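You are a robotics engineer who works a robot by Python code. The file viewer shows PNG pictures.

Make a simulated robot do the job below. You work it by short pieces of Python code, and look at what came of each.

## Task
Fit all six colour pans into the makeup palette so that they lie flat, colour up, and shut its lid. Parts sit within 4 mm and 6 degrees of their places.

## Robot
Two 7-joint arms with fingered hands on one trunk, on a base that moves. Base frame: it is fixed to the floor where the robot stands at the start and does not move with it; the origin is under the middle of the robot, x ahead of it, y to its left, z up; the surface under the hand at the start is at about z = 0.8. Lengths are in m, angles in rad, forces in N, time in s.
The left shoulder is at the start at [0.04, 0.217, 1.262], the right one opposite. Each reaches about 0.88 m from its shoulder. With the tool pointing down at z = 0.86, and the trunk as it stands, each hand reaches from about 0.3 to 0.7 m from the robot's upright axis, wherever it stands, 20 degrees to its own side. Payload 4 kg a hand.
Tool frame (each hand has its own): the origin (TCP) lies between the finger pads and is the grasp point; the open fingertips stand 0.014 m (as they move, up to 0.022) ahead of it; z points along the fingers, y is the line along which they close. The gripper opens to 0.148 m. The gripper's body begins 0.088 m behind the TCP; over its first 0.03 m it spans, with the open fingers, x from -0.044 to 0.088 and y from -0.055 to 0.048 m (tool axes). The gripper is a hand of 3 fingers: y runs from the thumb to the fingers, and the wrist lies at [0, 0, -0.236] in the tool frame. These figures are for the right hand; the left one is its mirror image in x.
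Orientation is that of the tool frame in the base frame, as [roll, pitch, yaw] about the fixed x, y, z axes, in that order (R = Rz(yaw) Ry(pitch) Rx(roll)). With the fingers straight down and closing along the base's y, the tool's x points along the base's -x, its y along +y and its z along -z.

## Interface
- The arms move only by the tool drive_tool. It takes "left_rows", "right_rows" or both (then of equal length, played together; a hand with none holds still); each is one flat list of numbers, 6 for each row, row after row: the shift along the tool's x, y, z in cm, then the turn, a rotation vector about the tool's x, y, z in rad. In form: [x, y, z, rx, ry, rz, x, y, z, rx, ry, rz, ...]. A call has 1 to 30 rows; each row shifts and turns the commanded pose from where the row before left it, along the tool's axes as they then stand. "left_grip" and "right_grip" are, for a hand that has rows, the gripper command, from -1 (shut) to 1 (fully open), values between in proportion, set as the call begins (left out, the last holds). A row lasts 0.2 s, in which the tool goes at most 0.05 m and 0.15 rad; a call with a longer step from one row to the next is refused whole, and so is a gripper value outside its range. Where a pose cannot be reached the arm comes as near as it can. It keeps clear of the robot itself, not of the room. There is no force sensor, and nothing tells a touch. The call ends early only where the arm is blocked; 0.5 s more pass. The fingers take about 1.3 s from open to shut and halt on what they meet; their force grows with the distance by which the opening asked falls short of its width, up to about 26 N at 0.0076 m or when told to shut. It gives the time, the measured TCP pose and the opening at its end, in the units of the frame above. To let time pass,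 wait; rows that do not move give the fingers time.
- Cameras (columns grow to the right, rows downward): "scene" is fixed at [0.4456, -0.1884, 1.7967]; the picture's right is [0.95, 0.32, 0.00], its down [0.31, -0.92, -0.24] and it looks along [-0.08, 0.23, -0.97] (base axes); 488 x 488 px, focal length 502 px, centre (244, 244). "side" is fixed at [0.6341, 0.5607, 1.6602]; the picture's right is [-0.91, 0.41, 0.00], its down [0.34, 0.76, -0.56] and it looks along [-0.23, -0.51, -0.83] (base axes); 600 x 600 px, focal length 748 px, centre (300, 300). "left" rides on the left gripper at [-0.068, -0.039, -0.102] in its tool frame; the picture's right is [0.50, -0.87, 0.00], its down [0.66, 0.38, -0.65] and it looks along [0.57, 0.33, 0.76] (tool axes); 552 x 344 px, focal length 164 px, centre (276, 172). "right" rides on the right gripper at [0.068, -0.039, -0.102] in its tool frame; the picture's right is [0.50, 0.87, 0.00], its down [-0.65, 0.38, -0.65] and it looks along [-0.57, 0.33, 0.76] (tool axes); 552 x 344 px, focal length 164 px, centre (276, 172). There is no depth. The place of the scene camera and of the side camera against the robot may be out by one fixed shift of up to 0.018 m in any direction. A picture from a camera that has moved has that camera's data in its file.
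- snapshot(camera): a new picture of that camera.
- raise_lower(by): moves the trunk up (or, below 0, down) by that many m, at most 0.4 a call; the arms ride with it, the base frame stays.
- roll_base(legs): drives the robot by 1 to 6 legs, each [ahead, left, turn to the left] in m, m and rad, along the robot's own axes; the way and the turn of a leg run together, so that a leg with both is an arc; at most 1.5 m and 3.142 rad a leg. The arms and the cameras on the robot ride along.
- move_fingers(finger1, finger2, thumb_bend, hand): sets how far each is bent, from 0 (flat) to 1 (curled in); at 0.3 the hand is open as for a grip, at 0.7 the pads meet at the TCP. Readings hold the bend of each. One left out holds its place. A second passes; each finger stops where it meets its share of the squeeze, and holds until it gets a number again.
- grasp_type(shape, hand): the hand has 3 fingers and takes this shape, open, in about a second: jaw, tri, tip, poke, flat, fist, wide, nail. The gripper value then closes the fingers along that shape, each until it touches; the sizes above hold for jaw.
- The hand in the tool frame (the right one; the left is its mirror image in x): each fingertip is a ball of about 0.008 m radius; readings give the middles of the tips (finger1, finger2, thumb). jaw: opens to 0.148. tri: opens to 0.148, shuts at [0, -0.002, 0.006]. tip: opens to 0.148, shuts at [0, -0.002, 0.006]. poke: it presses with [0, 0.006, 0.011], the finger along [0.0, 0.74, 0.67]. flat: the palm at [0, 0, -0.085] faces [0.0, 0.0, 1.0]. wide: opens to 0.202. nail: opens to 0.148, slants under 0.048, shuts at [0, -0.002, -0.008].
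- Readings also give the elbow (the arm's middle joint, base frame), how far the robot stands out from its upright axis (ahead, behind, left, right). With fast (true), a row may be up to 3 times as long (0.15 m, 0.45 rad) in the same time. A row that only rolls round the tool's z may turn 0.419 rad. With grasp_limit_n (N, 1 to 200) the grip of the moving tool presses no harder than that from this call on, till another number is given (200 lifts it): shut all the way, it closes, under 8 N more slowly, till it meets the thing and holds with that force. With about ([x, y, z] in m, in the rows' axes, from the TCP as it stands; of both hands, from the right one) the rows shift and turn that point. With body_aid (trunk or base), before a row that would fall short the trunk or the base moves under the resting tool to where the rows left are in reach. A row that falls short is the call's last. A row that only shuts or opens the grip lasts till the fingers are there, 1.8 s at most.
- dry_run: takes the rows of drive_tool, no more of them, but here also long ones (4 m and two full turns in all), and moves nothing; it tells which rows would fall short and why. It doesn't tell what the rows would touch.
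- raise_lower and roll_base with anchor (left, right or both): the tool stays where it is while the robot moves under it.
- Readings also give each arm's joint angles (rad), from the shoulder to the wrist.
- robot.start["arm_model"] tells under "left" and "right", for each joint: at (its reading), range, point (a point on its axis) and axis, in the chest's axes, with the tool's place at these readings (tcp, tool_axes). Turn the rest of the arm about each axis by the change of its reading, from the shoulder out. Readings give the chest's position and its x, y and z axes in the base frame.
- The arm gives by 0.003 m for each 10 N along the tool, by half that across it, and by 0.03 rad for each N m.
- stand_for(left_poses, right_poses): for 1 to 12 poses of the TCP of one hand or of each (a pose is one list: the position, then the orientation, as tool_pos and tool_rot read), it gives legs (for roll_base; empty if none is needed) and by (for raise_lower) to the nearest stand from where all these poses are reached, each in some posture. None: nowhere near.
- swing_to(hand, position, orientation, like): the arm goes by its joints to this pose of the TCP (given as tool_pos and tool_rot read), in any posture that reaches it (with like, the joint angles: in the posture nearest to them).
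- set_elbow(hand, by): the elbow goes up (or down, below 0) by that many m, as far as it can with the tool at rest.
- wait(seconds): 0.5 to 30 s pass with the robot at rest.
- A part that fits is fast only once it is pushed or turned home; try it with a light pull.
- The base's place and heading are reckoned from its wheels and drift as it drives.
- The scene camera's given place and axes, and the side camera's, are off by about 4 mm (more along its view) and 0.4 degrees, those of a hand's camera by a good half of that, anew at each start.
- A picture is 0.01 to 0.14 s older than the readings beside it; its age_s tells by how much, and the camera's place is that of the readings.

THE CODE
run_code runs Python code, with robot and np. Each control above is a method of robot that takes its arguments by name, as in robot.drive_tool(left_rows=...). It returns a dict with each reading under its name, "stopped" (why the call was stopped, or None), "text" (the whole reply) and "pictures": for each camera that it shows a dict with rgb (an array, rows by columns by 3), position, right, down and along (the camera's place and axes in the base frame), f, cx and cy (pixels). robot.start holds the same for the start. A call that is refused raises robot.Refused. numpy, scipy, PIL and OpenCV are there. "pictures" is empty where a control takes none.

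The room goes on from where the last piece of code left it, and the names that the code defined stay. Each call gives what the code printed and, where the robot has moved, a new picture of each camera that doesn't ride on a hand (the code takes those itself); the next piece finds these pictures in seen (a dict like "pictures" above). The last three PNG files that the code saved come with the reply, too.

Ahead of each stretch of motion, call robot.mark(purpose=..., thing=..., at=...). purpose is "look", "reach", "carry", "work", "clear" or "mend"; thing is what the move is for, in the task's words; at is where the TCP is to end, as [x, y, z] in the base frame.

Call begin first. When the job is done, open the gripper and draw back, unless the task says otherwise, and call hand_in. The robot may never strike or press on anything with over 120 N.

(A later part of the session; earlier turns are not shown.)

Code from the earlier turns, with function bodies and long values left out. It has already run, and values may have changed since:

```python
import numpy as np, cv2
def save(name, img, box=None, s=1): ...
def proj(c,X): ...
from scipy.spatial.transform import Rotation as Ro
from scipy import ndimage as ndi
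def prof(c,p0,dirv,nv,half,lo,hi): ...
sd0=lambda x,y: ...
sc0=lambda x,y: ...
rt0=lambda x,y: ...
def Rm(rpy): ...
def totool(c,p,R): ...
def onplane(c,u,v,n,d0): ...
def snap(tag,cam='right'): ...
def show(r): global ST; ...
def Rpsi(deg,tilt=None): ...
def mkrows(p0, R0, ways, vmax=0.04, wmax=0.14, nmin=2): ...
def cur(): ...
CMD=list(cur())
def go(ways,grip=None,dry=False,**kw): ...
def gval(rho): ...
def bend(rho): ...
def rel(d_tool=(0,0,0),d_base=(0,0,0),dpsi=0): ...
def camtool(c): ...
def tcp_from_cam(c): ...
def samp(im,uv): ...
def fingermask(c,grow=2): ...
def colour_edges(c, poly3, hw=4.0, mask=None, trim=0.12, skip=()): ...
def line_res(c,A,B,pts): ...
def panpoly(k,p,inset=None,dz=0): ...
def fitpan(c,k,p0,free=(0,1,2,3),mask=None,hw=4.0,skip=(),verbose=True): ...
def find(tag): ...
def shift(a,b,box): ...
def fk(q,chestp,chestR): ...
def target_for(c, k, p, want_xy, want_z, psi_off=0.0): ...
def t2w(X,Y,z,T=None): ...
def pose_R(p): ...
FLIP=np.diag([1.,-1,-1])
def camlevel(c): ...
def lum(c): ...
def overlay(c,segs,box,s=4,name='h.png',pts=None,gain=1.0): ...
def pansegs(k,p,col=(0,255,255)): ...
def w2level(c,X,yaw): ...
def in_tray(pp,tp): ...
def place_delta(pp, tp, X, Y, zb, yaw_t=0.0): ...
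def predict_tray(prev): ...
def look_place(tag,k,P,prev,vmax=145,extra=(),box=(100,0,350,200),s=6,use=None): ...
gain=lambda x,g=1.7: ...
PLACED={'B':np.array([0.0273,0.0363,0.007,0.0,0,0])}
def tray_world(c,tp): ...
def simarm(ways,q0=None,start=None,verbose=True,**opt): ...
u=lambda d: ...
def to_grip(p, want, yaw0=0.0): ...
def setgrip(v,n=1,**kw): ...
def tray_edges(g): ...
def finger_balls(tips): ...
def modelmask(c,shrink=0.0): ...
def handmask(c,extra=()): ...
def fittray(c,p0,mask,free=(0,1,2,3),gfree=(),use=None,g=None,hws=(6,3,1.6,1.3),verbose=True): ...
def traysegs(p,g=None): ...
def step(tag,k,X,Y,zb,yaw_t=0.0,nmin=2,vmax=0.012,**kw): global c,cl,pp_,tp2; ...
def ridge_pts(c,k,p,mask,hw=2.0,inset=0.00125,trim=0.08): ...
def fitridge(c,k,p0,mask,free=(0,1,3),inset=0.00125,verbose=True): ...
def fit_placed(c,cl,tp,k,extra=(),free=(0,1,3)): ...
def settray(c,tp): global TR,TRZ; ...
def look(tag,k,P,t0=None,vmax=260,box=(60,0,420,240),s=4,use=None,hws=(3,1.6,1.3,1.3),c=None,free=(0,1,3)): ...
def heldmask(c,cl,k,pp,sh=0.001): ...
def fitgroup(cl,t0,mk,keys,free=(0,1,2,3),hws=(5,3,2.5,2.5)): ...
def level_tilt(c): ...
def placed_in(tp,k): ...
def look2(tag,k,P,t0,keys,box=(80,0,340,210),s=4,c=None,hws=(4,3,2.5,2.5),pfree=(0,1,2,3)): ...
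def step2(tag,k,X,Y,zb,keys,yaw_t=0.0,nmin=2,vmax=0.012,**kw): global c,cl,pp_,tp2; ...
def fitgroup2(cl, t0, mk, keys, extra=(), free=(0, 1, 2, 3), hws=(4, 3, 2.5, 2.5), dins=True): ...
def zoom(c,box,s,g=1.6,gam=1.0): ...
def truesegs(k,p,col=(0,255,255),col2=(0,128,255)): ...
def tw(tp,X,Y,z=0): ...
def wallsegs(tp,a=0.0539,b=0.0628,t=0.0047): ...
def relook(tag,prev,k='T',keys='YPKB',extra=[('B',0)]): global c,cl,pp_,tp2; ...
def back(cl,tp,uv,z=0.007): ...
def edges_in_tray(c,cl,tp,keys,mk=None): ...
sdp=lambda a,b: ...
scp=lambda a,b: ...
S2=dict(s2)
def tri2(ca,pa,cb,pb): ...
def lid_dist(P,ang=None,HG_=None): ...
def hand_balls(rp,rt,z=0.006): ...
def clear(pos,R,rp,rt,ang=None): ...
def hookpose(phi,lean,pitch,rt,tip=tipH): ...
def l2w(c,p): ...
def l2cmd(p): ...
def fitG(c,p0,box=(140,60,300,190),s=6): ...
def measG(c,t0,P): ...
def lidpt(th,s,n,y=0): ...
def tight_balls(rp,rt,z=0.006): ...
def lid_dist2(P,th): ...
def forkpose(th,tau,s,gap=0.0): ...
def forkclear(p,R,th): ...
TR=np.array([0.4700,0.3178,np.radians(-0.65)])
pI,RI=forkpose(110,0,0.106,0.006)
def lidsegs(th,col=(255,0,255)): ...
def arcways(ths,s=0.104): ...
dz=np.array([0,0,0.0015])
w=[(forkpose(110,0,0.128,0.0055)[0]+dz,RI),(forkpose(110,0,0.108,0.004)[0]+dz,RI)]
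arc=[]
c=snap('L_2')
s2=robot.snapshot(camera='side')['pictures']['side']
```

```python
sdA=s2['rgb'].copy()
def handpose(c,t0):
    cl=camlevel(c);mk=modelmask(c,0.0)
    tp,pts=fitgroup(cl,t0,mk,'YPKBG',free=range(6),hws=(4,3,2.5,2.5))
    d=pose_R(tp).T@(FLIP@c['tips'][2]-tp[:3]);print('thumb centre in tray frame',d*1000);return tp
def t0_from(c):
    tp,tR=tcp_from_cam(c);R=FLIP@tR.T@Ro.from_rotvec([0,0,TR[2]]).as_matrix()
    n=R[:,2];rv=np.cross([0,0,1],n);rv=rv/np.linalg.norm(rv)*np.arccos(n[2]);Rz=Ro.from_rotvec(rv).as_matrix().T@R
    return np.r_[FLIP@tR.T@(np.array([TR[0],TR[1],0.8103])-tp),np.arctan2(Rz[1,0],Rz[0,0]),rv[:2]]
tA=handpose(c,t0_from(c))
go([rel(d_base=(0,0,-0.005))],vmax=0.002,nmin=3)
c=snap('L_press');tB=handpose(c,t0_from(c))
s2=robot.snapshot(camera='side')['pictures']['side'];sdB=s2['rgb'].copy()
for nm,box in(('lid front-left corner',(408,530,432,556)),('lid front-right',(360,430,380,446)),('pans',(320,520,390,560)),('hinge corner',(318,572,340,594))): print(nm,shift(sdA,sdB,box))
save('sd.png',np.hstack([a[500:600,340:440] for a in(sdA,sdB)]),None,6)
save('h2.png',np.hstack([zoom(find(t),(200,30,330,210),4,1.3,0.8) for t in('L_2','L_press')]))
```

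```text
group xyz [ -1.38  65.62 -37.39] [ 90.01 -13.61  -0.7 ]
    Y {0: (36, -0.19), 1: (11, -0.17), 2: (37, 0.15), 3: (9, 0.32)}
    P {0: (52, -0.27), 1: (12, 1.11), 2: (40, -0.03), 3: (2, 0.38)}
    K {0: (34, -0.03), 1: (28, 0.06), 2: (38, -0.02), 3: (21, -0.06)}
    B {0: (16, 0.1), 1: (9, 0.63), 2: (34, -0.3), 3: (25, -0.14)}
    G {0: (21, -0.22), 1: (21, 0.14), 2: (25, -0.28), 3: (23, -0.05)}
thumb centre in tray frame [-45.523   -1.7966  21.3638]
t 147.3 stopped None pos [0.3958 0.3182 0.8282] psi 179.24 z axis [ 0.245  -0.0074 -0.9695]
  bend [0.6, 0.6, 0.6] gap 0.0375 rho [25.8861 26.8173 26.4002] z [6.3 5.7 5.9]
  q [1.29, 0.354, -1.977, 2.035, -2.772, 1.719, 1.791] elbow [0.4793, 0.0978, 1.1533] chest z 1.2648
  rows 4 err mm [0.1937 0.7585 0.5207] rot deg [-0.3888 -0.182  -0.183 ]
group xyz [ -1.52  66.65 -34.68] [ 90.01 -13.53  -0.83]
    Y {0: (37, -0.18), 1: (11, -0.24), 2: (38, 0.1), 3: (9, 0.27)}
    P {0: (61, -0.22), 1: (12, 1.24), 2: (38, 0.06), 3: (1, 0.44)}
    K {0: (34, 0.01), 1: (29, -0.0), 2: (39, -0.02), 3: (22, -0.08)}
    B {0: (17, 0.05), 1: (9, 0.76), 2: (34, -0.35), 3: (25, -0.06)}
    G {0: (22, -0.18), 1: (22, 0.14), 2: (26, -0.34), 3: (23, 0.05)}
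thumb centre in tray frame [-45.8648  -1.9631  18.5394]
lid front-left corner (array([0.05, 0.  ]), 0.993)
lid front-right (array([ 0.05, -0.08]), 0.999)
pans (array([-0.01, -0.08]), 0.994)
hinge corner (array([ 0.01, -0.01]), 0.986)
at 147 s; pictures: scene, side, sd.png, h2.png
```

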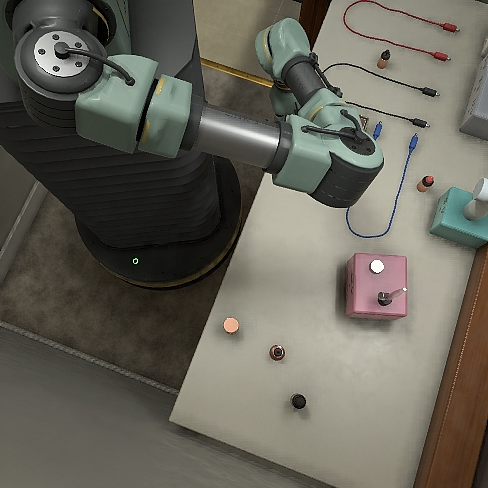

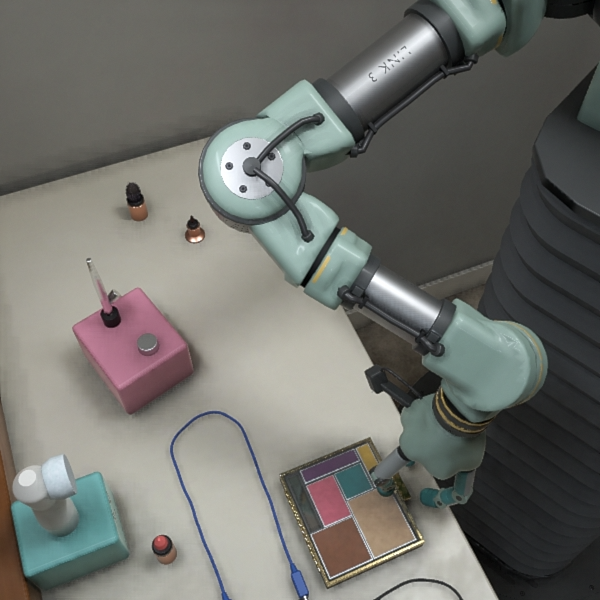

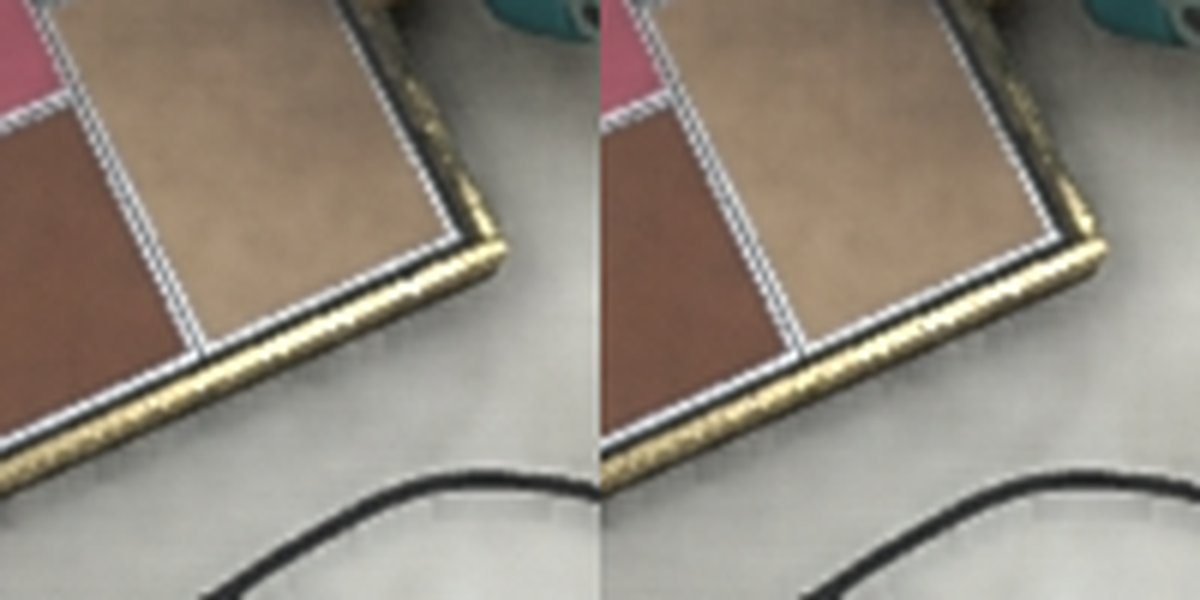

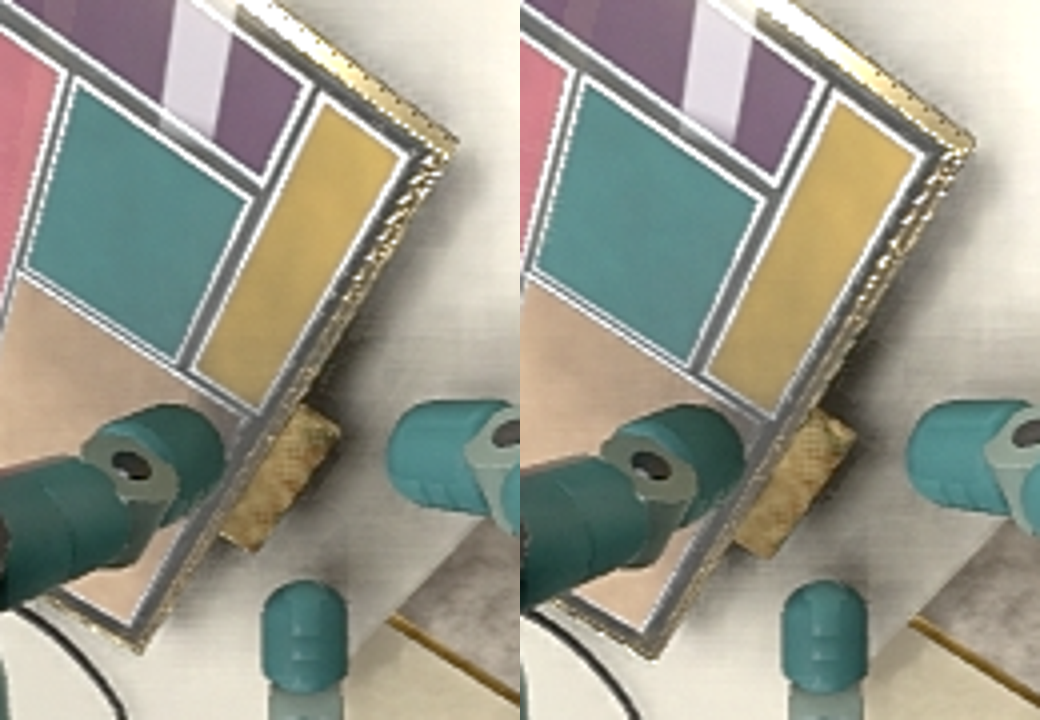

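```python
def rectify_side(rgb,C,Y=0.0675):
    Xs=np.arange(0.07,-0.07,-0.000125);Zs=np.arange(0.03,-0.016,-0.000125)
    P=np.array([[t2w(X,Y,0.8112+z,TRs) for X in Xs[[0,-1]]] for z in Zs[[0,-1]]])
    a=np.linspace(0,1,len(Xs))[None,:,None];b=np.linspace(0,1,len(Zs))[:,None,None]
    W=(P[0,0]*(1-a)+P[0,1]*a)*(1-b)+(P[1,0]*(1-a)+P[1,1]*a)*b
    uv=proj(C,W).astype(np.float32)
    return cv2.remap(rgb,uv[...,0]-0.5,uv[...,1]-0.5,cv2.INTER_CUBIC),Xs,Zs
TRs=np.array([0.4713,0.3189,np.radians(-0.64)])
A,Xs,Zs=rectify_side(S2['rgb'],S2);B,_,_=rectify_side(sdB,S2)
save('sd.png',np.vstack([A,B]))
for nm,I in(('open',A),('shut',B)):
    for X0 in(0.045,0.02,-0.02,-0.045):
        j=np.abs(Xs-X0)<0.008;f=I[:,j].astype(float).mean(1);Lm=f.mean(1);yel=f[:,0]-f[:,2]
        m=(Zs<0.002)&(Zs>-0.013);foot=Zs[m][np.argmin(np.gradient(Lm,Zs)[m])]
        s='%s X %d foot z %.2f'%(nm,X0*1000,foot*1000)
        if nm=='shut':
            m=(Zs<0.016)&(Zs>-0.005);w=np.clip(yel[m]-0.5*yel[m].max(),0,None);s+=' gold band centre z %.2f'%((w@Zs[m])/w.sum()*1000)
            m=(Zs<0.005)&(Zs>-0.005);s+=' gold lower edge z %.2f'%(Zs[m][np.argmax(np.gradient(yel,Zs)[m])]*1000)
        print(s)
```

```text
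open X 45 foot z -12.38
open X 20 foot z 1.25
open X -20 foot z -12.75
open X -45 foot z -1.38
shut X 45 foot z -12.38 gold band centre z 7.82 gold lower edge z -3.13
shut X 20 foot z -12.63 gold band centre z 8.27 gold lower edge z -0.63
shut X -20 foot z -12.75 gold band centre z 5.90 gold lower edge z -4.13
shut X -45 foot z -12.88 gold band centre z 5.16 gold lower edge z -2.50
at 147 s; pictures: sd.png
```

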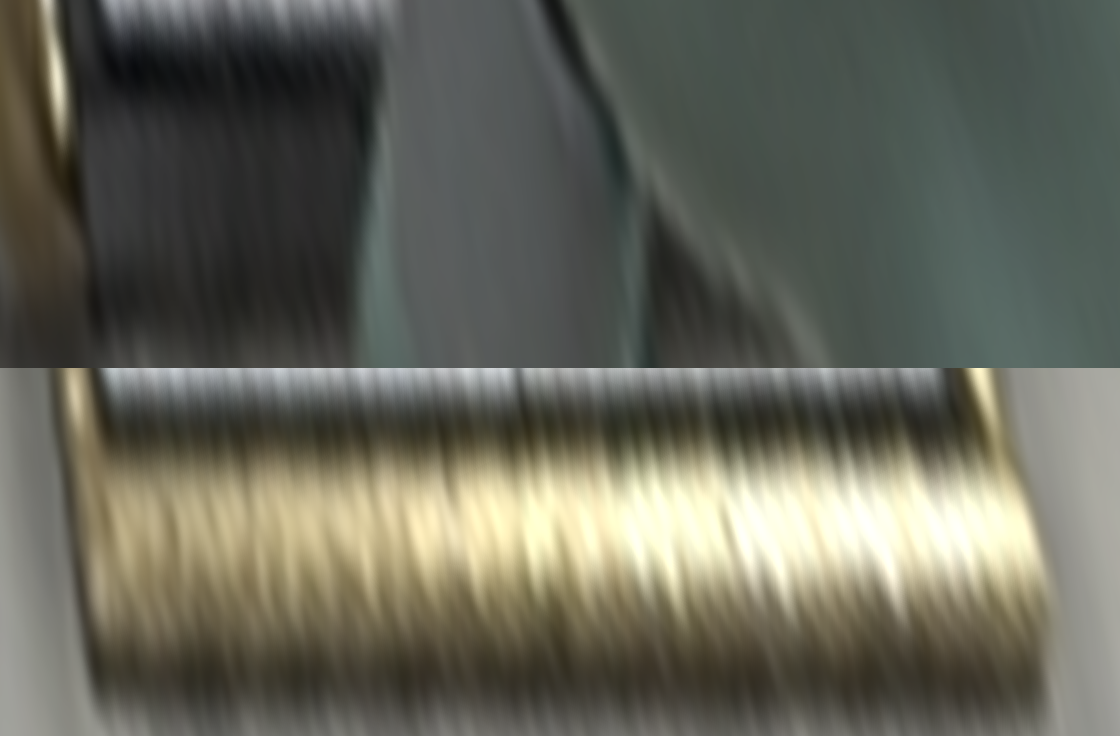

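```python
fin=np.array([0.41,0.175,0.935])
robot.mark(purpose='clear',thing='palette lid',at=[float(x) for x in fin])
go([rel(d_base=(-0.002,0,0.028))],vmax=0.014,nmin=3)
go([(CMD[0]+[0,-0.03,0.04],CMD[1]),(fin,Rpsi(172))],vmax=0.04,wmax=0.1,grip=1.0)
c=snap('end')
s2=robot.snapshot(camera='side')['pictures']['side'];s1=robot.snapshot(camera='scene')['pictures']['scene'];sdC=s2['rgb'].copy()
for nm,box in(('lid front-left corner',(408,530,432,556)),('lid front-right',(360,430,380,446)),('pans',(320,520,390,560)),('hinge corner',(318,572,340,594))): print(nm,shift(sdB,sdC,box))
save('sd.png',sdC,(260,425,440,600),5)
save('sc.png',s1['rgb'],(280,85,390,195),8)
save('h.png',c['rgb'],None,2)
```

```text
t 148.5 stopped None pos [0.3924 0.3188 0.854 ] psi 179.24 z axis [ 0.2411 -0.0073 -0.9705]
  bend [0.6, 0.6, 0.6] gap 0.037 rho [25.8861 26.8173 26.4002] z [6.3 5.7 5.9]
  q [1.339, 0.36, -1.951, 2.091, -2.733, 1.763, 1.785] elbow [0.4851, 0.0983, 1.1749] chest z 1.2647
  rows 4 err mm [-1.2063  1.3585 -1.6793] rot deg [-0.3859  0.0472 -0.1831]
t 150.2 stopped None pos [0.409  0.1771 0.9346] psi 172.08 z axis [ 0.0024 -0.0013 -1.    ]
  bend [0.3, 0.3, 0.3] gap 0.1479 rho [81.7373 81.8028 82.101 ] z [6.1 5.8 5.8]
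  q [1.454, 0.895, -1.812, 2.344, -2.367, 1.665, 1.569] elbow [0.4746, -0.0868, 1.2323] chest z 1.2669
  rows 6 err mm [-1.   2.1 -0.4] rot deg [-0.0773 -0.1392  0.0816]
lid front-left corner (array([-0.08,  0.04]), 0.948)
lid front-right (array([-0.18, -0.25]), 0.987)
pans (array([ 0.02, -0.12]), 0.98)
hinge corner (array([-0.04,  0.02]), 0.99)
at 150 s; pictures: scene, side, sd.png, sc.png, h.png
```

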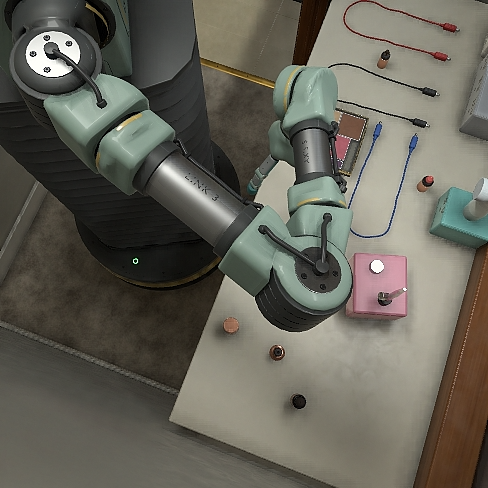

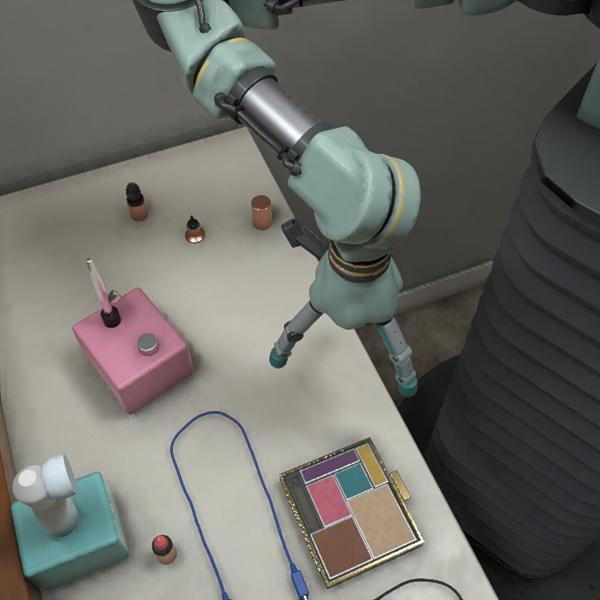

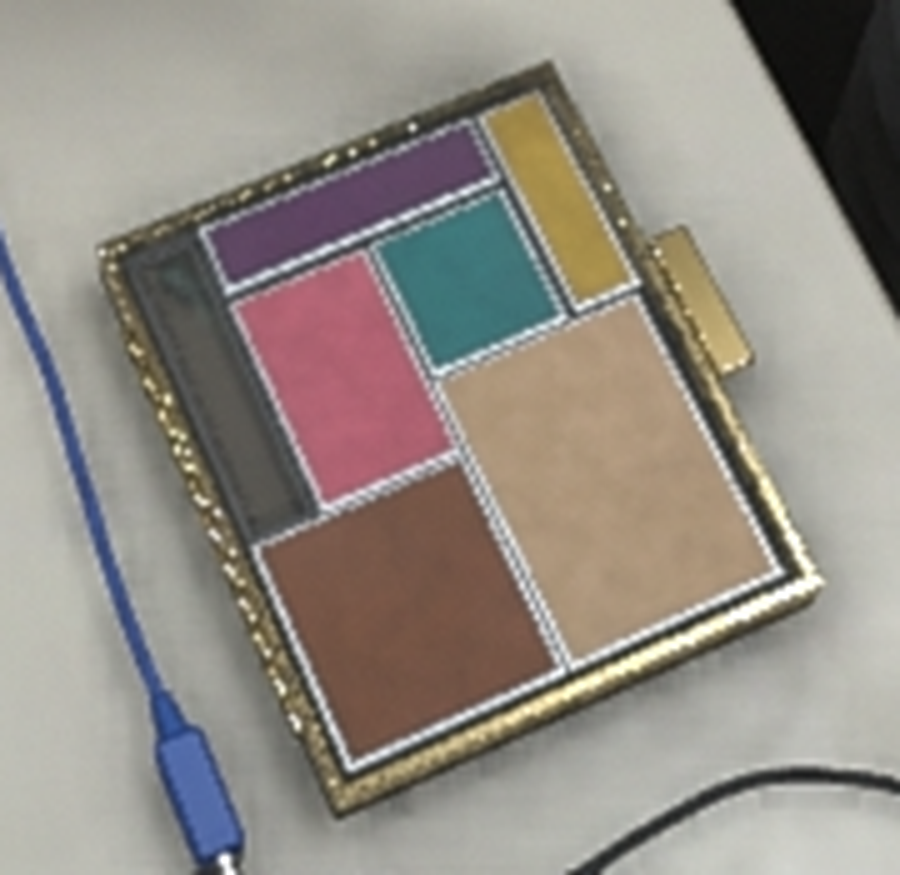

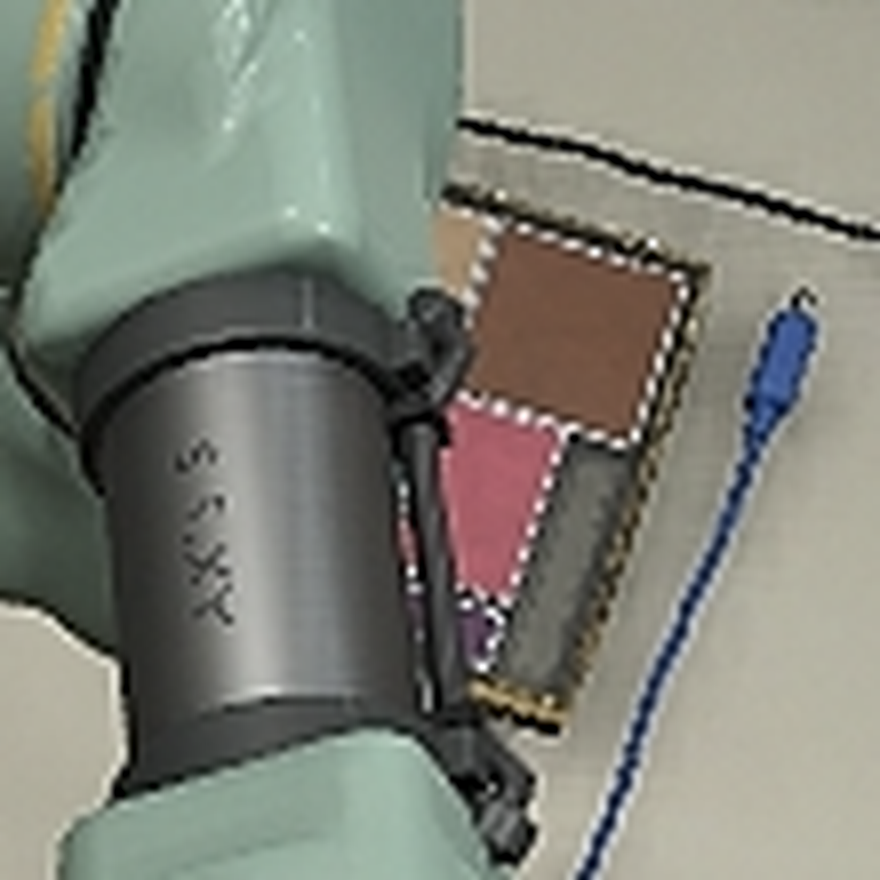

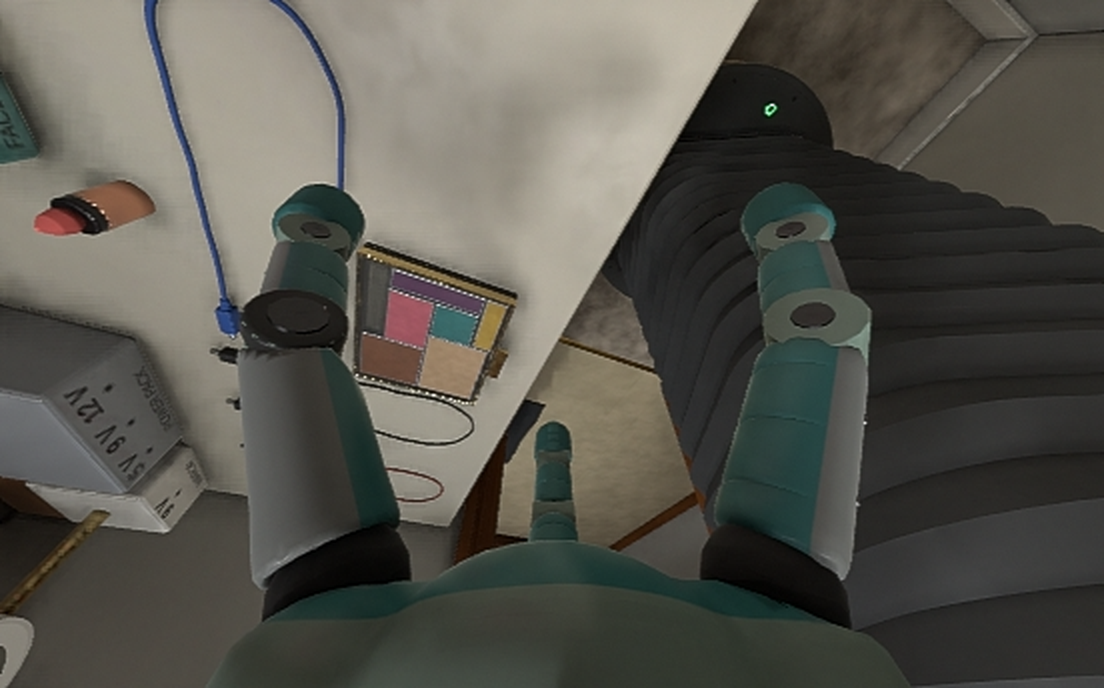

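```python
cl=camlevel(c);mk=modelmask(c,0.0)
tE,pts=fitgroup(cl,t0_from(c),mk,'YPKBGT',hws=(3,2,1.6,1.6))
Xs=np.arange(0.07,-0.07,-0.000125);Zs=np.arange(0.022,-0.014,-0.000125)
Wp=np.stack(np.broadcast_arrays(Xs[None,:],-0.0675,Zs[:,None]),-1)@pose_R(tE).T+tE[:3]
uv=proj(cl,Wp).astype(np.float32);I=cv2.remap(c['rgb'],uv[...,0]-0.5,uv[...,1]-0.5,cv2.INTER_CUBIC)
save('h.png',np.clip(I*1.5,0,255).astype(np.uint8))
for X0 in(0.04,0.015,-0.015,-0.045):
    f=I[:,np.abs(Xs-X0)<0.009].astype(float).mean(1);Lm=f.mean(1);g=np.gradient(ndi.gaussian_filter1d(Lm,3),Zs)
    m=(Zs<0.005)&(Zs>-0.004);a=Zs[m][np.argmax(g[m])];m=(Zs<-0.003);b=Zs[m][np.argmin(g[m])]
    print('X %d: lid rim lower edge %.2f, foot %.2f, dark band %.2f mm'%(X0*1000,a*1000,b*1000,(a-b)*1000))
nom={'B':(27,36),'K':(18,-18),'P':(0,-54),'T':(-27,27),'G':(-18,-27),'Y':(-45,-36)}
cP=find('G_rel')
for k in nom: print(k,'off place mm',np.round(PLACED[k][:2]*1000-nom[k],1))
st=robot.start['pictures']
save('sd.png',np.hstack([st['side']['rgb'],sdC]))
save('sc.png',np.hstack([st['scene']['rgb'],s1['rgb']]),None,1.3)
```

```text
group xyz [-146.34   40.76 -121.96] [96.78 -0.2   0.21]
    Y {0: (11, -0.02), 1: (4, 0.21), 2: (11, 0.08), 3: (4, 0.16)}
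    P {0: (23, -0.05), 1: (3, -0.12), 2: (24, -0.12), 3: (2, -0.13)}
    K {0: (11, 0.02), 1: (11, 0.27), 2: (11, -0.06), 3: (10, 0.01)}
    B {0: (8, 0.08), 1: (9, 0.23), 2: (15, -0.26)}
    G {0: (9, -0.09), 1: (7, -0.03), 2: (10, 0.05), 3: (7, -0.12)}
    T {0: (12, 0.01), 1: (13, 0.01), 2: (12, 0.35), 3: (13, 0.1)}
X 40: lid rim lower edge 2.12, foot -6.13, dark band 8.25 mm
X 15: lid rim lower edge 1.62, foot -6.75, dark band 8.38 mm
X -15: lid rim lower edge 1.25, foot -7.25, dark band 8.50 mm
X -45: lid rim lower edge 0.25, foot -7.50, dark band 7.75 mm
B off place mm [0.3 0.5]
K off place mm [0.3 0.8]
P off place mm [-0.5 -0.3]
T off place mm [ 1.1 -0.2]
G off place mm [0.8 0.8]
Y off place mm [ 0.4 -0.1]
at 150 s; pictures: h.png, sd.png, sc.png
```

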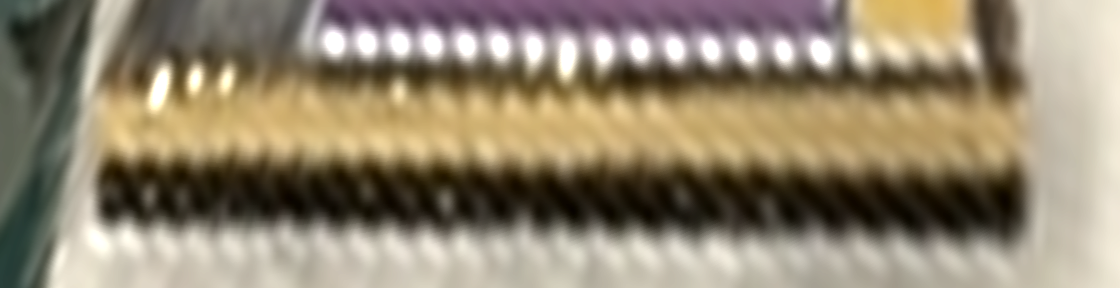

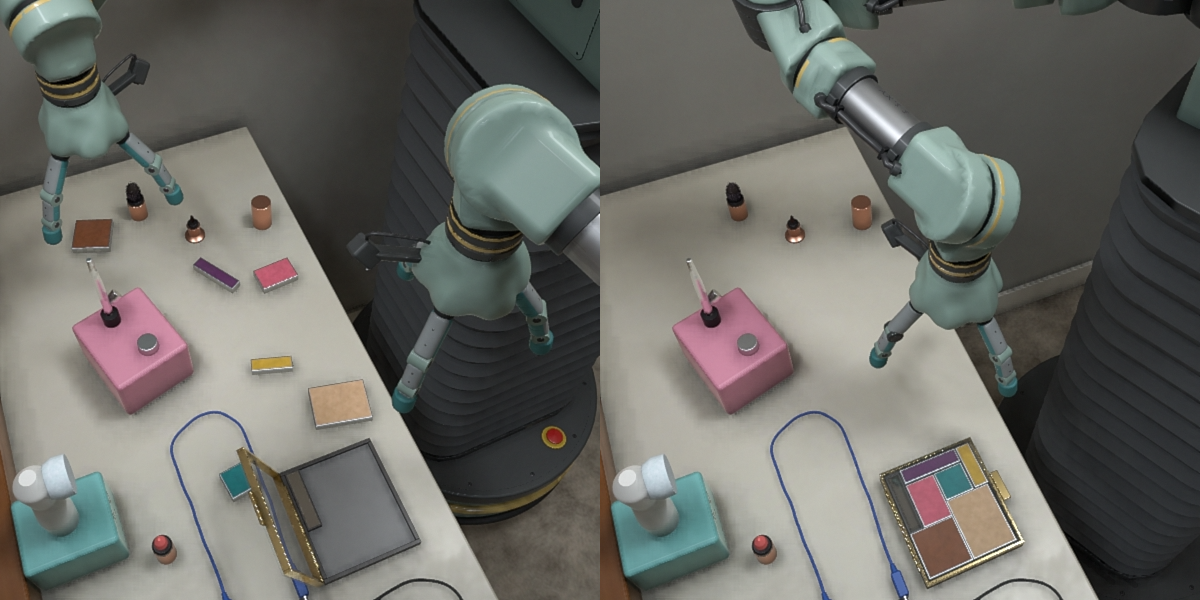

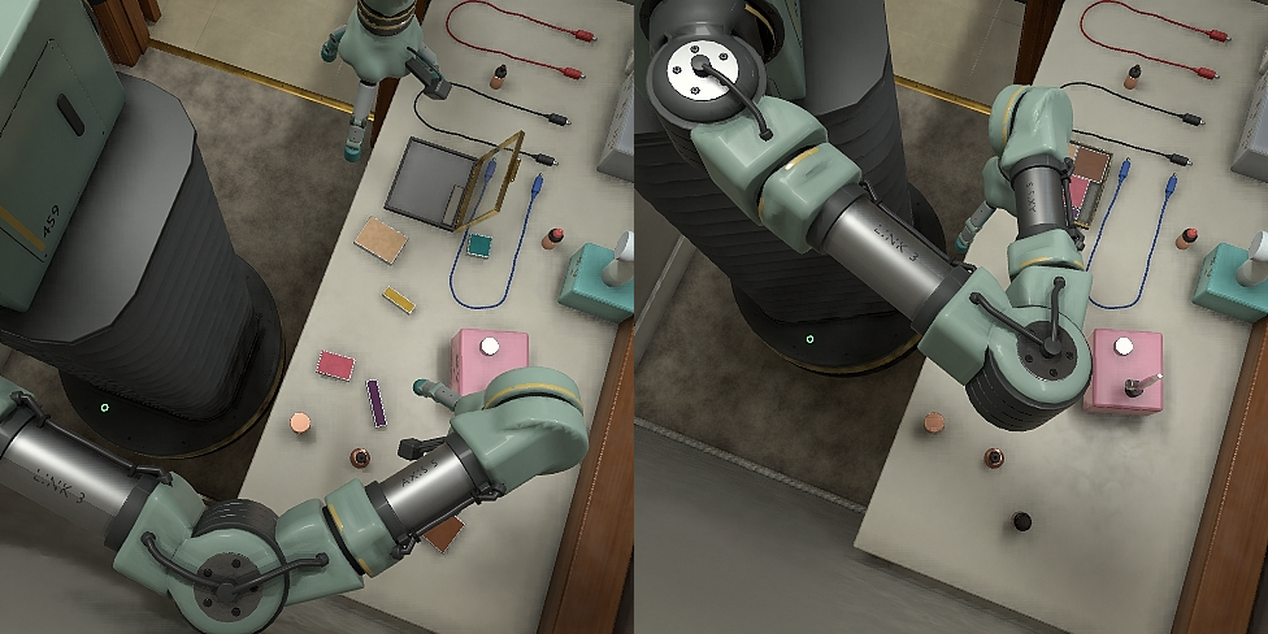

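Request:
hand_in()

```text
Handed in.
```

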